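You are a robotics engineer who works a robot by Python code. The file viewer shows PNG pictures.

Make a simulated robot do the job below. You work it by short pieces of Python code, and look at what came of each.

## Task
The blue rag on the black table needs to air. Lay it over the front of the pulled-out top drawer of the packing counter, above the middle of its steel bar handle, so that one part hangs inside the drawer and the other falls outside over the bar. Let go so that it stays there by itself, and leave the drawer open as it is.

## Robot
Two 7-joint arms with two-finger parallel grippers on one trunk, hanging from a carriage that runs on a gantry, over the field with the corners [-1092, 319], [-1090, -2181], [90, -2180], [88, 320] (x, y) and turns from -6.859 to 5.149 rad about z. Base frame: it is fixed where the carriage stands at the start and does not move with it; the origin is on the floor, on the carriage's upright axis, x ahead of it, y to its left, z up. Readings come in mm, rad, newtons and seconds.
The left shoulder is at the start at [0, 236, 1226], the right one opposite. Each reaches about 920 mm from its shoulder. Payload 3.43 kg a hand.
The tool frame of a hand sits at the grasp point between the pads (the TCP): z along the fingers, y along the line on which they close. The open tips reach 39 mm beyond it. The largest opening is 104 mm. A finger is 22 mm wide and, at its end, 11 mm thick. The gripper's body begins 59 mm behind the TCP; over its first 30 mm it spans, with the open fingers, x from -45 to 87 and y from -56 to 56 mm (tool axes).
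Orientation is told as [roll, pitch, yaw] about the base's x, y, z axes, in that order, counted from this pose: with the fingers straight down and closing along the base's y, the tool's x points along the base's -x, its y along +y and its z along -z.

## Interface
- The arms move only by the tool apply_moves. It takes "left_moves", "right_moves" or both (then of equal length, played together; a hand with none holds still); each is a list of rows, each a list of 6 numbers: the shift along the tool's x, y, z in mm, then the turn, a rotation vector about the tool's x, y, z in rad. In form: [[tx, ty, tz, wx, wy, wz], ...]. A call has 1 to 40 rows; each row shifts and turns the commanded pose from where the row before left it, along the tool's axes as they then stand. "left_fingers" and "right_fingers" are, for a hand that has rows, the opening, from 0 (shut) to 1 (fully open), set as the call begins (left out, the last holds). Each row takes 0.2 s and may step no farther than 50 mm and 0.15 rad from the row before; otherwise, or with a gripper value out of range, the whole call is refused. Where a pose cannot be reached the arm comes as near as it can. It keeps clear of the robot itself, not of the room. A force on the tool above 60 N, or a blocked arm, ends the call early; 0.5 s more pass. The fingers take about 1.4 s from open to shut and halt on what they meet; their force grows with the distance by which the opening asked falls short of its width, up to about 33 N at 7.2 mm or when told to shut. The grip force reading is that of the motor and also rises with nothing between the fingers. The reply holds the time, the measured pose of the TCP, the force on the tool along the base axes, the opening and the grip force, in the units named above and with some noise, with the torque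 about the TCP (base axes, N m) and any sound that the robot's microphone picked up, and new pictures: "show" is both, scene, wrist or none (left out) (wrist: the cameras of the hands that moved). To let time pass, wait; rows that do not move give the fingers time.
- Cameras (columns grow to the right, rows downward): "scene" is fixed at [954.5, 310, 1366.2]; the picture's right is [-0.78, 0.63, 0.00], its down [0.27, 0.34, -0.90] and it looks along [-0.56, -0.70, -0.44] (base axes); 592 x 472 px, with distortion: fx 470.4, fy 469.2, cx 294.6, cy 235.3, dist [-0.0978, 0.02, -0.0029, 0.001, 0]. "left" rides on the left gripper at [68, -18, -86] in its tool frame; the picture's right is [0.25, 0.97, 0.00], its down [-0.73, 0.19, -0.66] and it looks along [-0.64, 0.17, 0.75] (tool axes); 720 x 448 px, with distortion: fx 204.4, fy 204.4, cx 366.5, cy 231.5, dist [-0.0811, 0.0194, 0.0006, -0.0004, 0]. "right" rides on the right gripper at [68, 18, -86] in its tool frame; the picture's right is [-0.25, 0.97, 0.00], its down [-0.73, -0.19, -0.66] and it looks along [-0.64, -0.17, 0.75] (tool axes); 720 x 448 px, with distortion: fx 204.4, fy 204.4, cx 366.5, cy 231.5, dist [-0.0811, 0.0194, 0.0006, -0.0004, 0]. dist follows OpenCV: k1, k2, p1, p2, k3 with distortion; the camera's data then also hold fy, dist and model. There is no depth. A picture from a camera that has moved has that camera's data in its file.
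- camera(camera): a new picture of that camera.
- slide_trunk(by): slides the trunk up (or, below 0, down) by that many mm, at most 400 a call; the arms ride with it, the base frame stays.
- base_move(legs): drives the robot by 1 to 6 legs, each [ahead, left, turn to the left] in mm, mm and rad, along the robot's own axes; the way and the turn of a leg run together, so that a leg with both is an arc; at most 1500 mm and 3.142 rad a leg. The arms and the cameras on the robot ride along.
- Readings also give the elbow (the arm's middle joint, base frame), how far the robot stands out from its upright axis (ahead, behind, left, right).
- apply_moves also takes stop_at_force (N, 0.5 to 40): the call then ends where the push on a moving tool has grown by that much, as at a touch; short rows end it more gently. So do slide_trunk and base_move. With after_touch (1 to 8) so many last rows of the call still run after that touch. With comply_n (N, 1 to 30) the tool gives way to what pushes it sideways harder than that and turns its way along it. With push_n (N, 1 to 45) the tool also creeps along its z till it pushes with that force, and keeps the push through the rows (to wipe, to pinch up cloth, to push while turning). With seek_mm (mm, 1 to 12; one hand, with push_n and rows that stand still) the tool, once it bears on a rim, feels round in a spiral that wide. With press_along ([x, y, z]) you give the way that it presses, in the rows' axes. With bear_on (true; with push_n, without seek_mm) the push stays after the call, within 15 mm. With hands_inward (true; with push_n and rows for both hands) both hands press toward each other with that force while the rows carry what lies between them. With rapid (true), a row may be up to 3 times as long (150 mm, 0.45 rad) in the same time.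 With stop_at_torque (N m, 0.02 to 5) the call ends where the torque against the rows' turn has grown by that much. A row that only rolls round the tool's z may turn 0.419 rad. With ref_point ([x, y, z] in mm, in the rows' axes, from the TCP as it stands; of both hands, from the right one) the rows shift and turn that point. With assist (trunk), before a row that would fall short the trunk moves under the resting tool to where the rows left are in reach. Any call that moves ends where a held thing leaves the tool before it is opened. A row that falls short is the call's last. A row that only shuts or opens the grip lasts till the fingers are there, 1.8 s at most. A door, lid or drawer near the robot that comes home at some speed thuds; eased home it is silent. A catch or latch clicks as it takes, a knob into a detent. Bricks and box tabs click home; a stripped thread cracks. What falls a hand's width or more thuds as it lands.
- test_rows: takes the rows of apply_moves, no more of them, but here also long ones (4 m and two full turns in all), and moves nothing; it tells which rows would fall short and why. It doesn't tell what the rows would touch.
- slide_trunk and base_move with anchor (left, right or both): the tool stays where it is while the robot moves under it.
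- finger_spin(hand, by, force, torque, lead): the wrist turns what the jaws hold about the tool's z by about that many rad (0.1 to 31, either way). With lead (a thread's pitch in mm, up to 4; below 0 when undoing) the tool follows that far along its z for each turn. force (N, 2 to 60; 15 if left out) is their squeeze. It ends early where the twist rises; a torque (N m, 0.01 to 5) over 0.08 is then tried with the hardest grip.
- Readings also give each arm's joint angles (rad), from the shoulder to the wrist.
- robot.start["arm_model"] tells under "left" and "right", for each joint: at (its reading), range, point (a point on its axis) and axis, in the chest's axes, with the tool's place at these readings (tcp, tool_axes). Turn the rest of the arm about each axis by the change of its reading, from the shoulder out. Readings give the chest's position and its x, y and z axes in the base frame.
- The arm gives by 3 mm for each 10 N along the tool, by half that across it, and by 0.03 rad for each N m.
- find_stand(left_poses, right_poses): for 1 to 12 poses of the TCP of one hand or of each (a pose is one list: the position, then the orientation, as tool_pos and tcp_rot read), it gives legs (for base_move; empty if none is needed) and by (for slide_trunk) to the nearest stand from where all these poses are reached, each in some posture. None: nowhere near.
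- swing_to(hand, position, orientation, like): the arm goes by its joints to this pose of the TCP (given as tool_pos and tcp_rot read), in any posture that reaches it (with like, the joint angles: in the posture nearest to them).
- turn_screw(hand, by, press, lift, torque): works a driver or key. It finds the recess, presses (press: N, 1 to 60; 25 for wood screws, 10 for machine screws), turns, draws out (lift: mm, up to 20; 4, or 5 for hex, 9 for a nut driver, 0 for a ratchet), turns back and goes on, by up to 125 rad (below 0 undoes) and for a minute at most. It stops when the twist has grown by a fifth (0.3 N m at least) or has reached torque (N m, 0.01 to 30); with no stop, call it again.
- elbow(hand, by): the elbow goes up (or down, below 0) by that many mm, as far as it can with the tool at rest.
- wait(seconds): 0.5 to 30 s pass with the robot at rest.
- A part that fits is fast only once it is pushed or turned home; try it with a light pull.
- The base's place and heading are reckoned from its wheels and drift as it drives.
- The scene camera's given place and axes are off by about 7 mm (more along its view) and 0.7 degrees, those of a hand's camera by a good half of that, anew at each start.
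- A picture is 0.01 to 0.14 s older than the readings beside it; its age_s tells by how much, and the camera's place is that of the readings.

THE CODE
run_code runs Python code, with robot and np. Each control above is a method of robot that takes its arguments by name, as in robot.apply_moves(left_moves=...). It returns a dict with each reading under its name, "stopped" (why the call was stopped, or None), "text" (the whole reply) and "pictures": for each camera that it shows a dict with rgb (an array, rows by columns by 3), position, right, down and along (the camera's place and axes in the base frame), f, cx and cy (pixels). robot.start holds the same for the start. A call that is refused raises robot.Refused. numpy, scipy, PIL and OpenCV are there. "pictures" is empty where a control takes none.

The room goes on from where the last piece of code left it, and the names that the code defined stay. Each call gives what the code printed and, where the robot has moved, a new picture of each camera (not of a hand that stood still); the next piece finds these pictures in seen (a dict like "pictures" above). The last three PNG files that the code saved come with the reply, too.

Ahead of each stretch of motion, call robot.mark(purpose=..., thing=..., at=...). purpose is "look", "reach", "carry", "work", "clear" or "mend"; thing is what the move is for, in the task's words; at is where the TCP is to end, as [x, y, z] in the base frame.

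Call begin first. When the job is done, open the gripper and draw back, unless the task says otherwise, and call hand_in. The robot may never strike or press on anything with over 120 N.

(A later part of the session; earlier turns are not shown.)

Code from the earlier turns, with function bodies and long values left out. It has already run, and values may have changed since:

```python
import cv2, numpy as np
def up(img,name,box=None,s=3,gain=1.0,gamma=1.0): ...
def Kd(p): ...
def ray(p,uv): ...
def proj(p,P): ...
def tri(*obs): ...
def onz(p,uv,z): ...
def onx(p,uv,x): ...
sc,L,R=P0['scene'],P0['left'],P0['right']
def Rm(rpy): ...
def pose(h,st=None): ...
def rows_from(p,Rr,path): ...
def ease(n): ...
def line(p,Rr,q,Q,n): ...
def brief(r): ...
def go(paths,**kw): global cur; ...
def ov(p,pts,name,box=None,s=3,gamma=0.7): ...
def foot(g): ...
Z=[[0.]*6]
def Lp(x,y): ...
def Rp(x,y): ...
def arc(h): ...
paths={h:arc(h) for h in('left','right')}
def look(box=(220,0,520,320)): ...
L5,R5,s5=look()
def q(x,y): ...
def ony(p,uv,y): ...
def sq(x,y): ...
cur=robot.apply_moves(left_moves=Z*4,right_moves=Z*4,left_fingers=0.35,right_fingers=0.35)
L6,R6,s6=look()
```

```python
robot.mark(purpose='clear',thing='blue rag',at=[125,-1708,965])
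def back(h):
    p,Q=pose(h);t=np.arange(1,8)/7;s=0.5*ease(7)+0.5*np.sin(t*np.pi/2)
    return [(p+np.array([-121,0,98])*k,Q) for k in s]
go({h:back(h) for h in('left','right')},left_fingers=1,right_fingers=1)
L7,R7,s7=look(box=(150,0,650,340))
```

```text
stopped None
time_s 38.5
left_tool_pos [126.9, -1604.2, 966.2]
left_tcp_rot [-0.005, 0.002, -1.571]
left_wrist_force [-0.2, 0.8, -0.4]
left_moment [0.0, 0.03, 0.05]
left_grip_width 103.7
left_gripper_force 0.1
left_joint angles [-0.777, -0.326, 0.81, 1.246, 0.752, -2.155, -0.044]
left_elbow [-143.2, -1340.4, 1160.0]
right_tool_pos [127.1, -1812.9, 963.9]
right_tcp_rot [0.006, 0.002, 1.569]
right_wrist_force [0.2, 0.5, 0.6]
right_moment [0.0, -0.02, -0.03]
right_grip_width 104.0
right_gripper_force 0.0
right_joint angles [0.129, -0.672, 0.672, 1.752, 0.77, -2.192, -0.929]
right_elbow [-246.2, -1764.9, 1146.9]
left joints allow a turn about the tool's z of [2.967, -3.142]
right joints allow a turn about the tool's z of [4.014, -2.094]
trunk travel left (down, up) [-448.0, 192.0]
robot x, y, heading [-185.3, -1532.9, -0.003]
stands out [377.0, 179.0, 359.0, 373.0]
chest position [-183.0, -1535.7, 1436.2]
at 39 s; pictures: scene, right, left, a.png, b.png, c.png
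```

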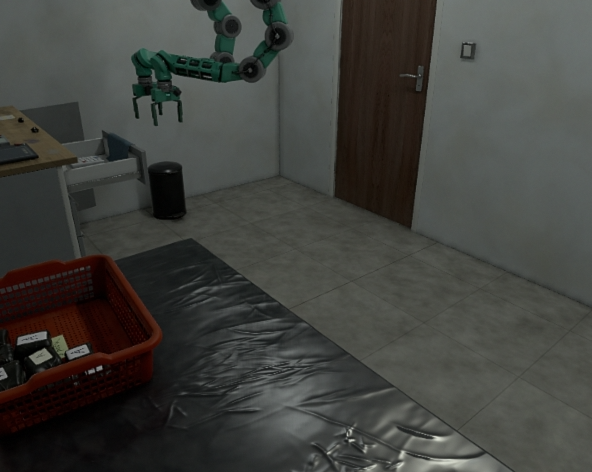

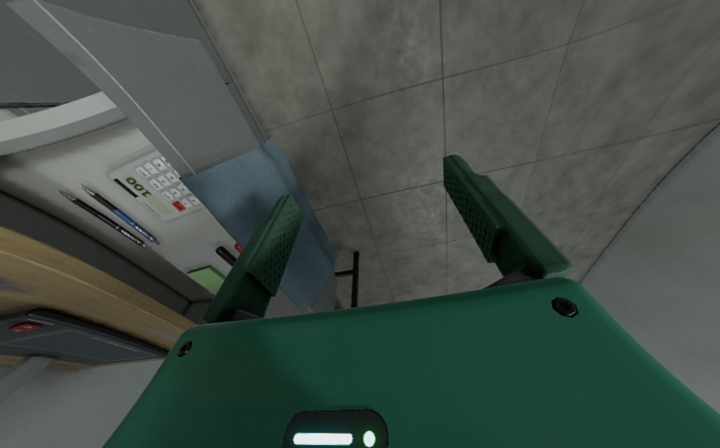

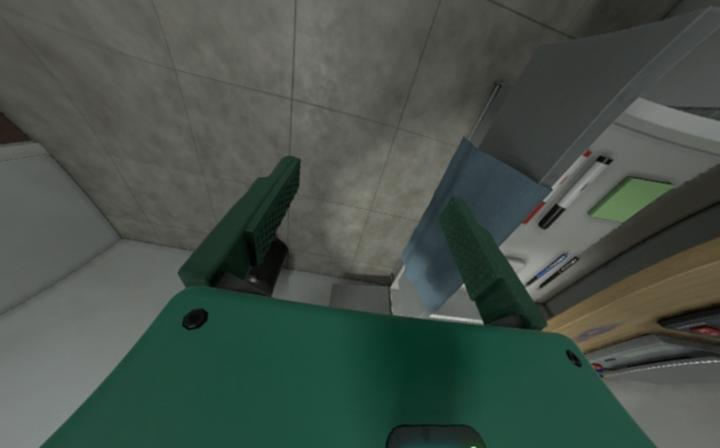

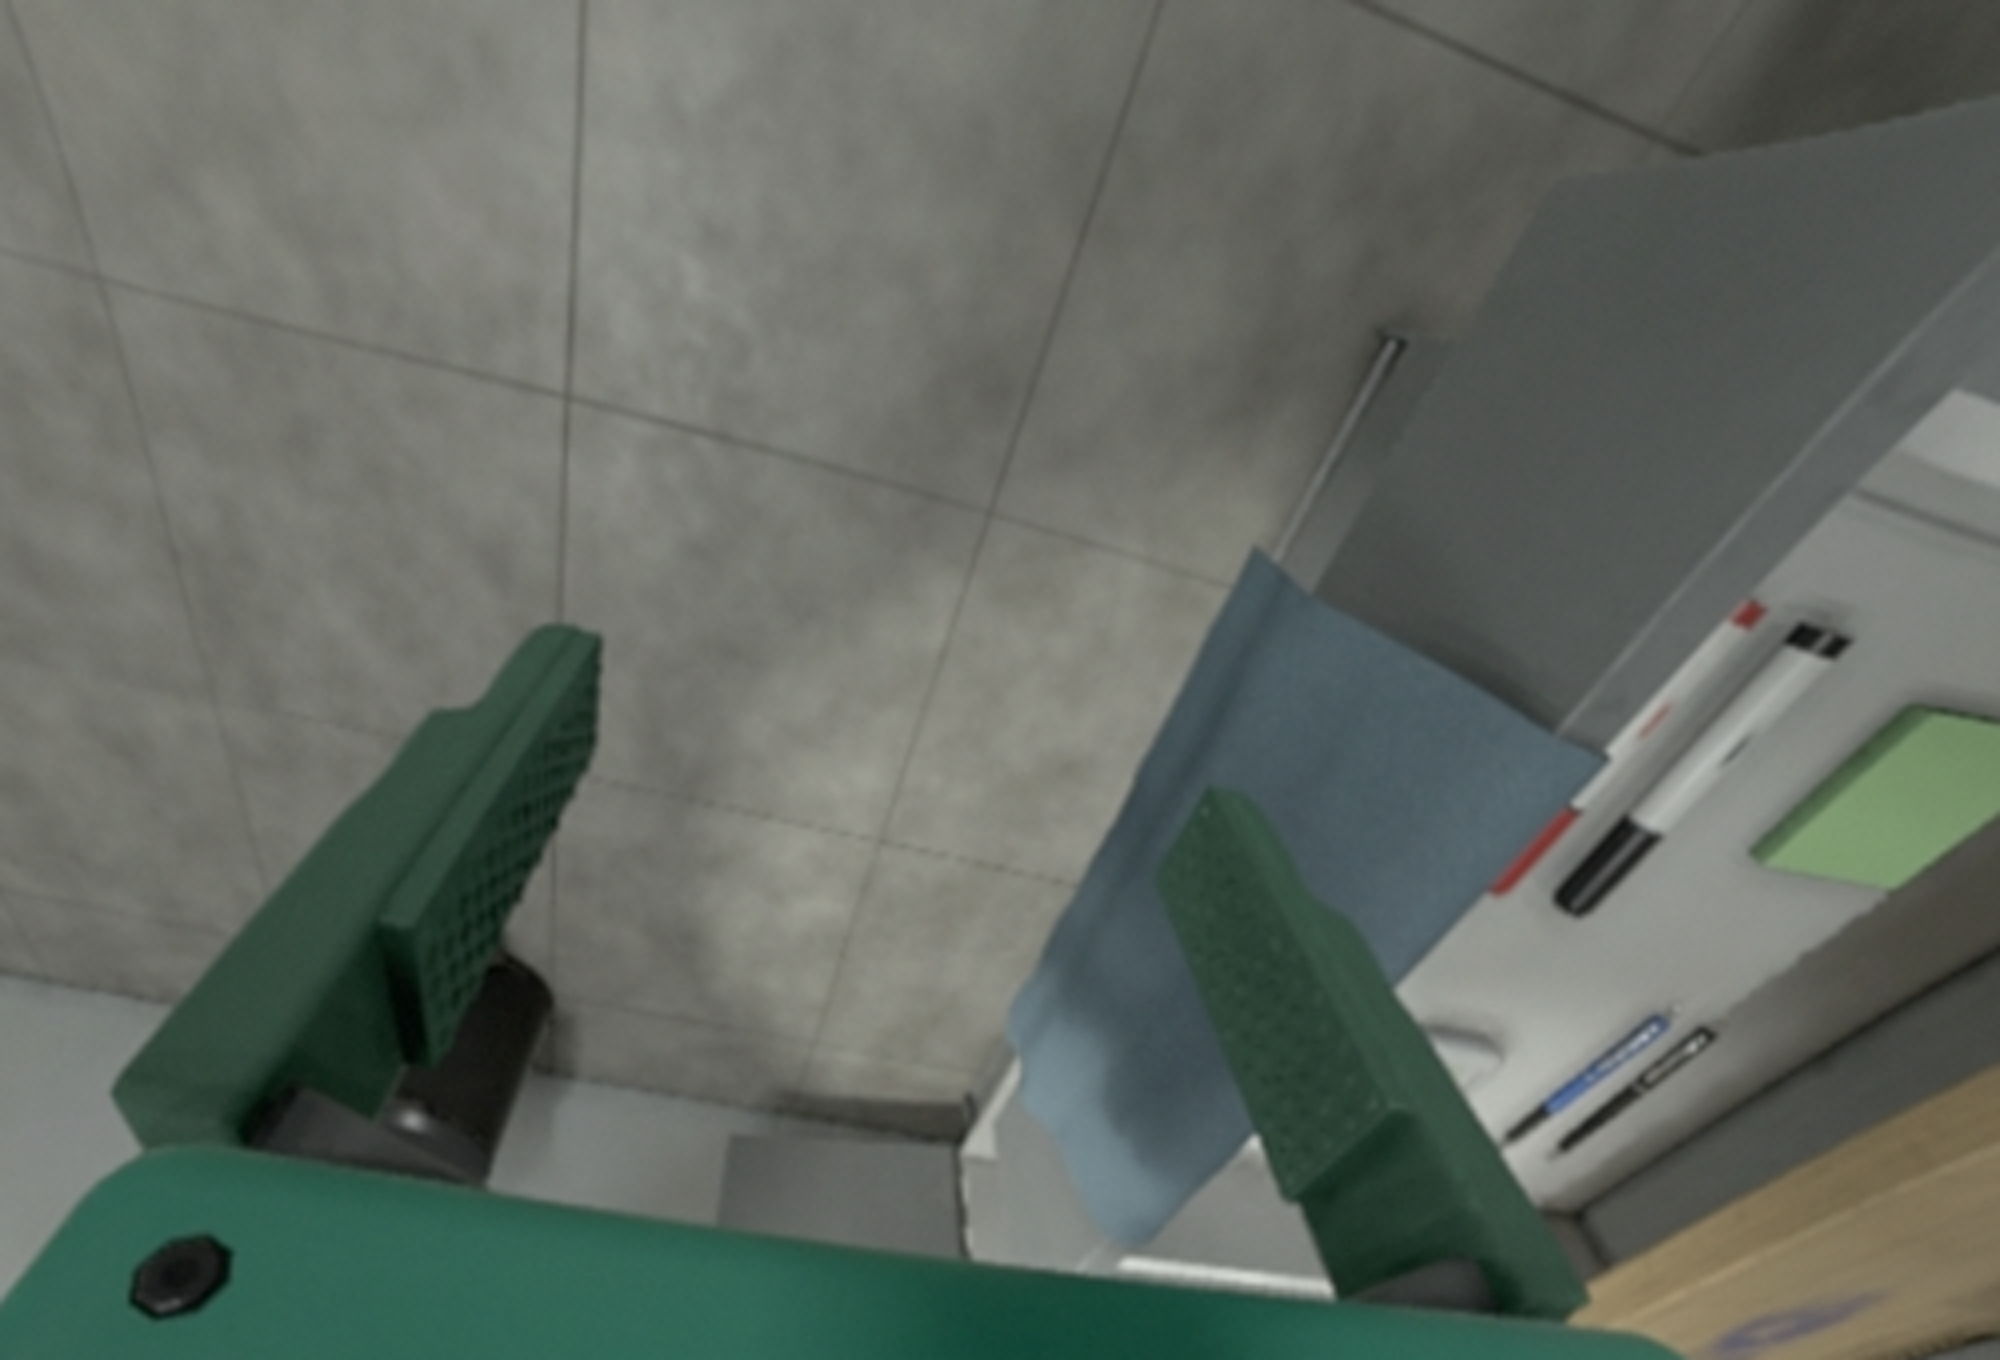

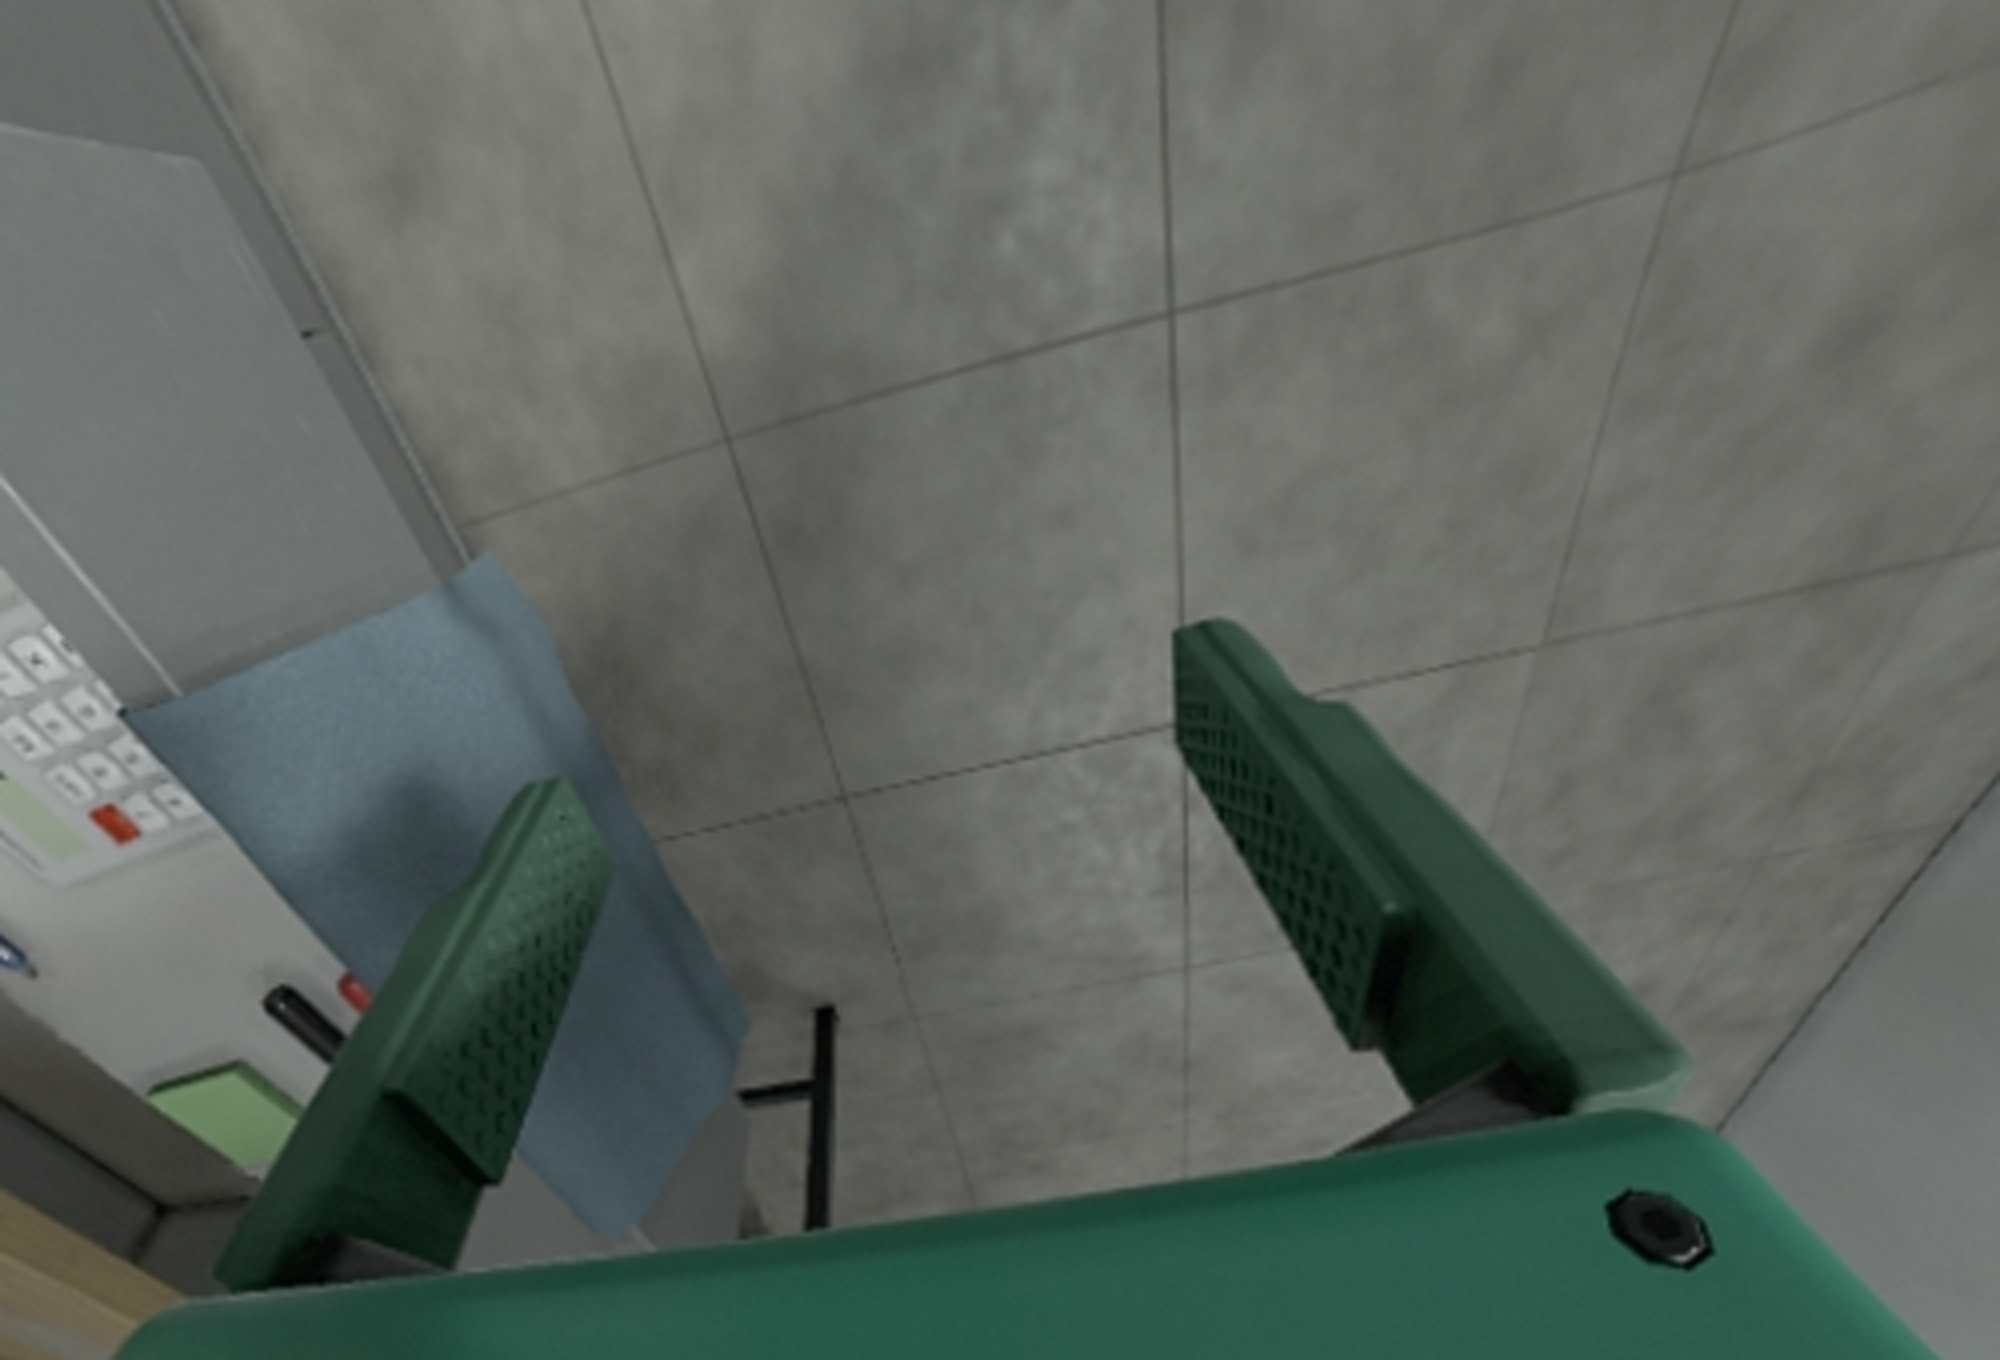

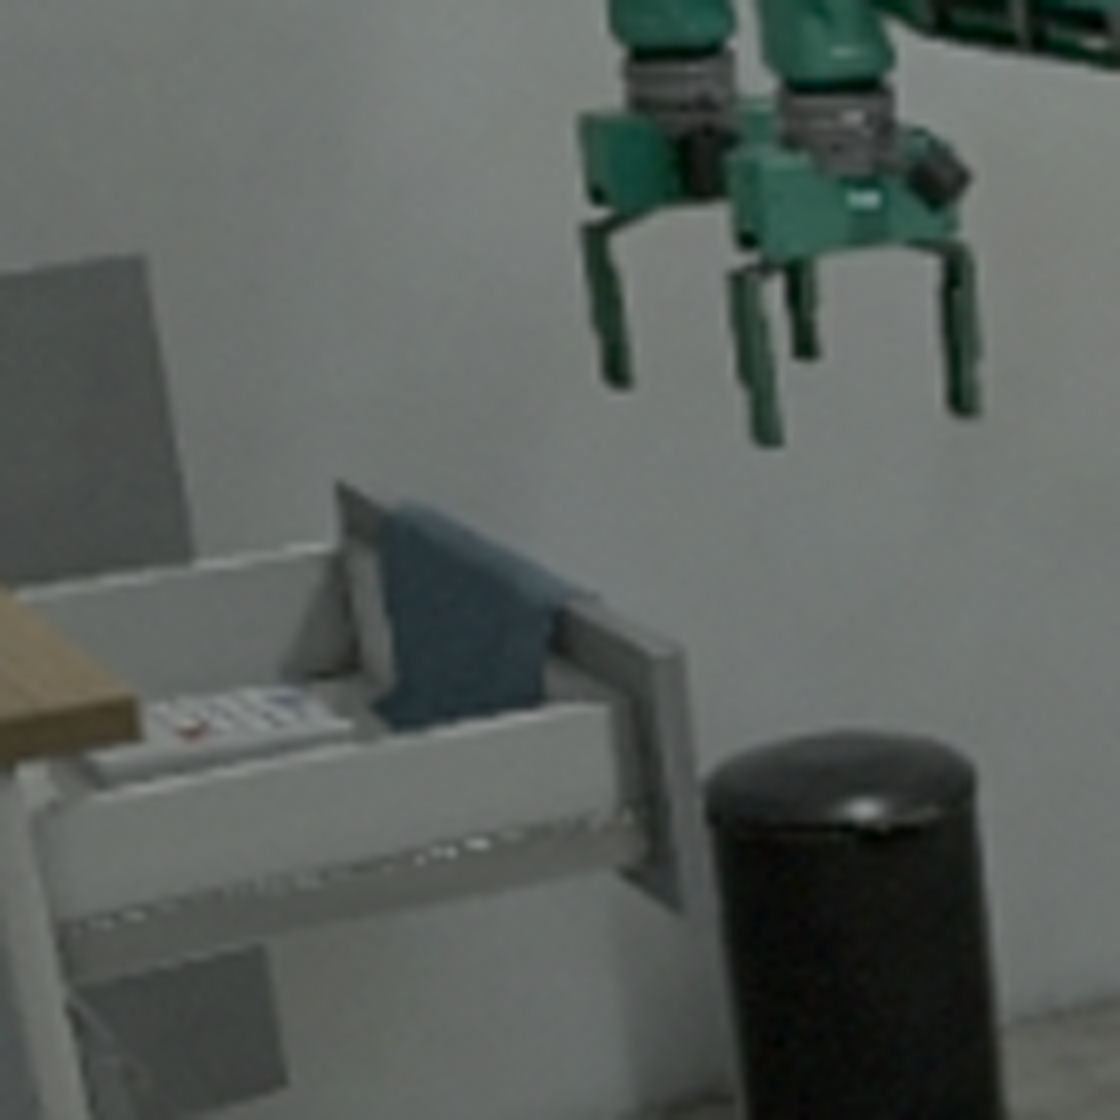

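```python
def w(x,y):return (150+x/4-.4,y/4-.4)
print('outer corner +y',tri((L7,w(1257,546)),(R7,w(750,1025)),(L6,q(675,526))))
print('outer corner -y',tri((R7,w(491,552)),(L7,w(1007,1020)),(R6,q(535,527))))
print('on rim',onz(L7,w(1560,735),869),onz(R7,w(182,696),869))
cur=robot.wait(seconds=4)
l=robot.camera(camera='left')['pictures']['left'];r=robot.camera(camera='right')['pictures']['right'];s=robot.camera(camera='scene')['pictures']['scene']
def mask(p):
    a=cv2.GaussianBlur(p['rgb'],(5,5),0).astype(int);return (a[...,2]-a[...,0]>14)&(a[...,2]>a[...,1]+2)
for a,b in((L7,l),(R7,r)):
    m,n=mask(a),mask(b);print(m.sum(),n.sum(),np.argwhere(m).mean(0).round(2),np.argwhere(n).mean(0).round(2))
both=np.hstack([sc['rgb'][110:210,50:170],s['rgb'][110:210,50:170]]);up(both,'a.png',s=6,gamma=0.7)
```

```text
outer corner +y (array([  258. , -1578.4,   753.6]), [2.4, 5.4, 3.2])
outer corner -y (array([  257.8, -1833.6,   750.7]), [0.3, 4.7, 5.0])
on rim [  304.5 -1579.9   869. ] [  292.6 -1844.1   869. ]
9267 9203 [219.28 468.87] [219.5  468.97]
9546 8783 [213.08 261.21] [212.03 259.46]
at 43 s; pictures: scene, a.png
```

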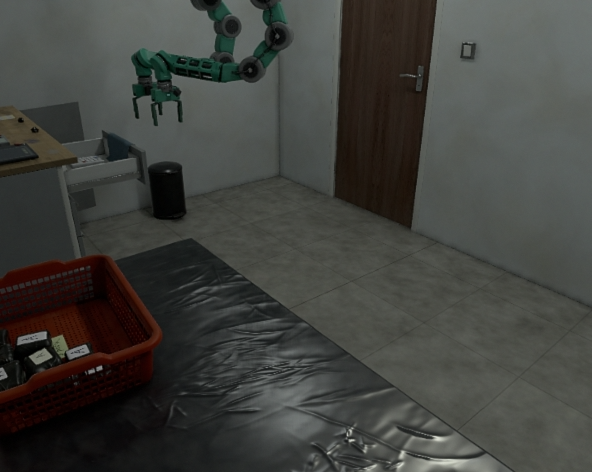

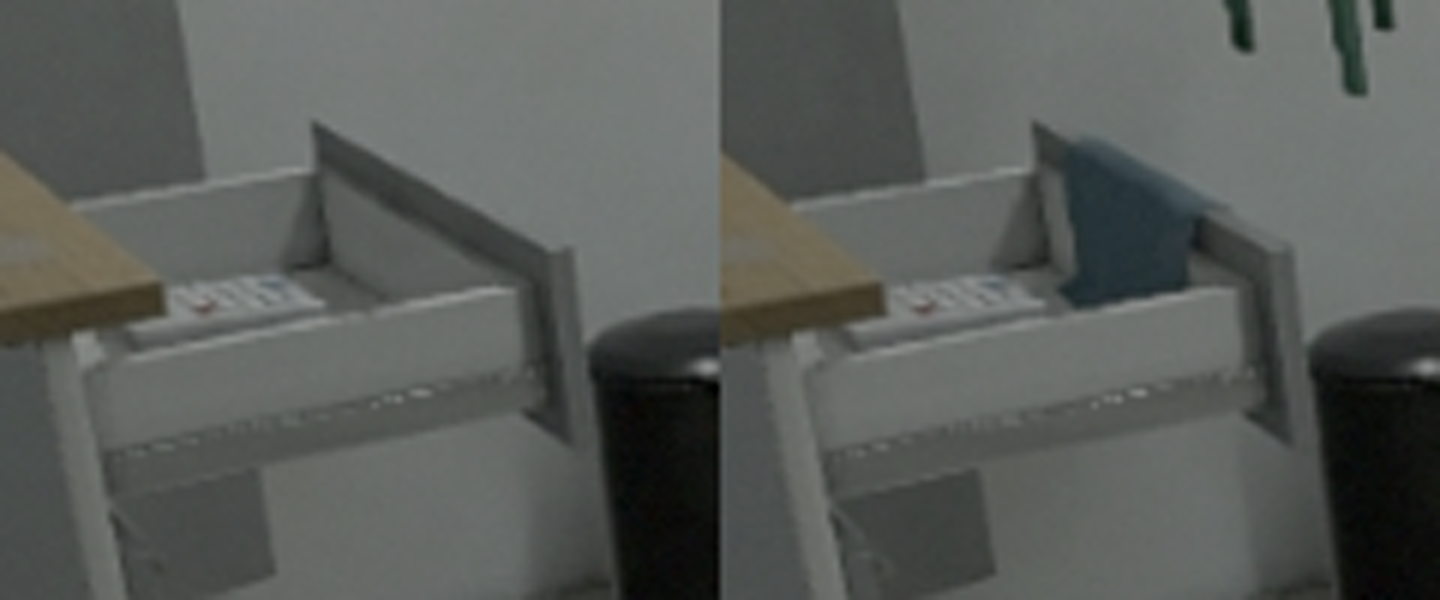

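```python
both=np.hstack([R7['rgb'][110:330,160:360],r['rgb'][110:330,160:360]]);up(both,'a.png',s=4,gamma=0.8)
g0,g1=[cv2.cvtColor(p['rgb'],cv2.COLOR_RGB2GRAY) for p in(R7,r)]
pts=np.float32([[w(491,552)],[w(750,1025)],[w(182,696)],[w(122,712)]])
n,st,_=cv2.calcOpticalFlowPyrLK(g0,g1,pts,None,winSize=(11,11),maxLevel=1);print((n-pts)[:,0].round(2))
```

```text
[[ 25.62 -15.41]
 [ 27.58  24.4 ]
 [ -5.06  -6.14]
 [ -0.76  -0.1 ]]
at 43 s; pictures: a.png
```

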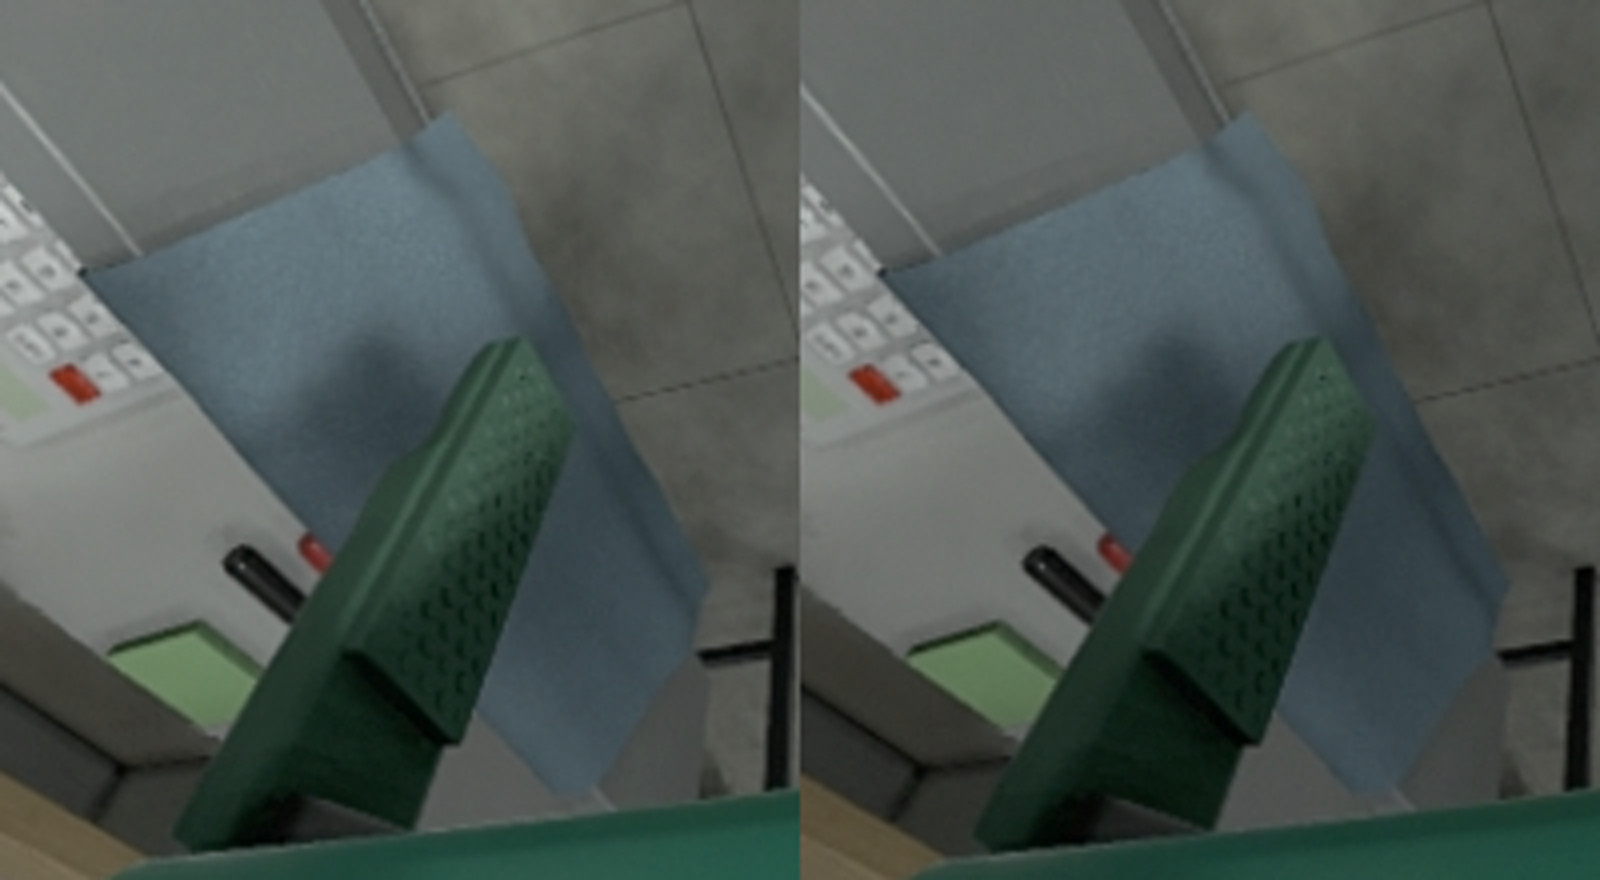

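Request:
hand_in()

```text
Handed in.
```

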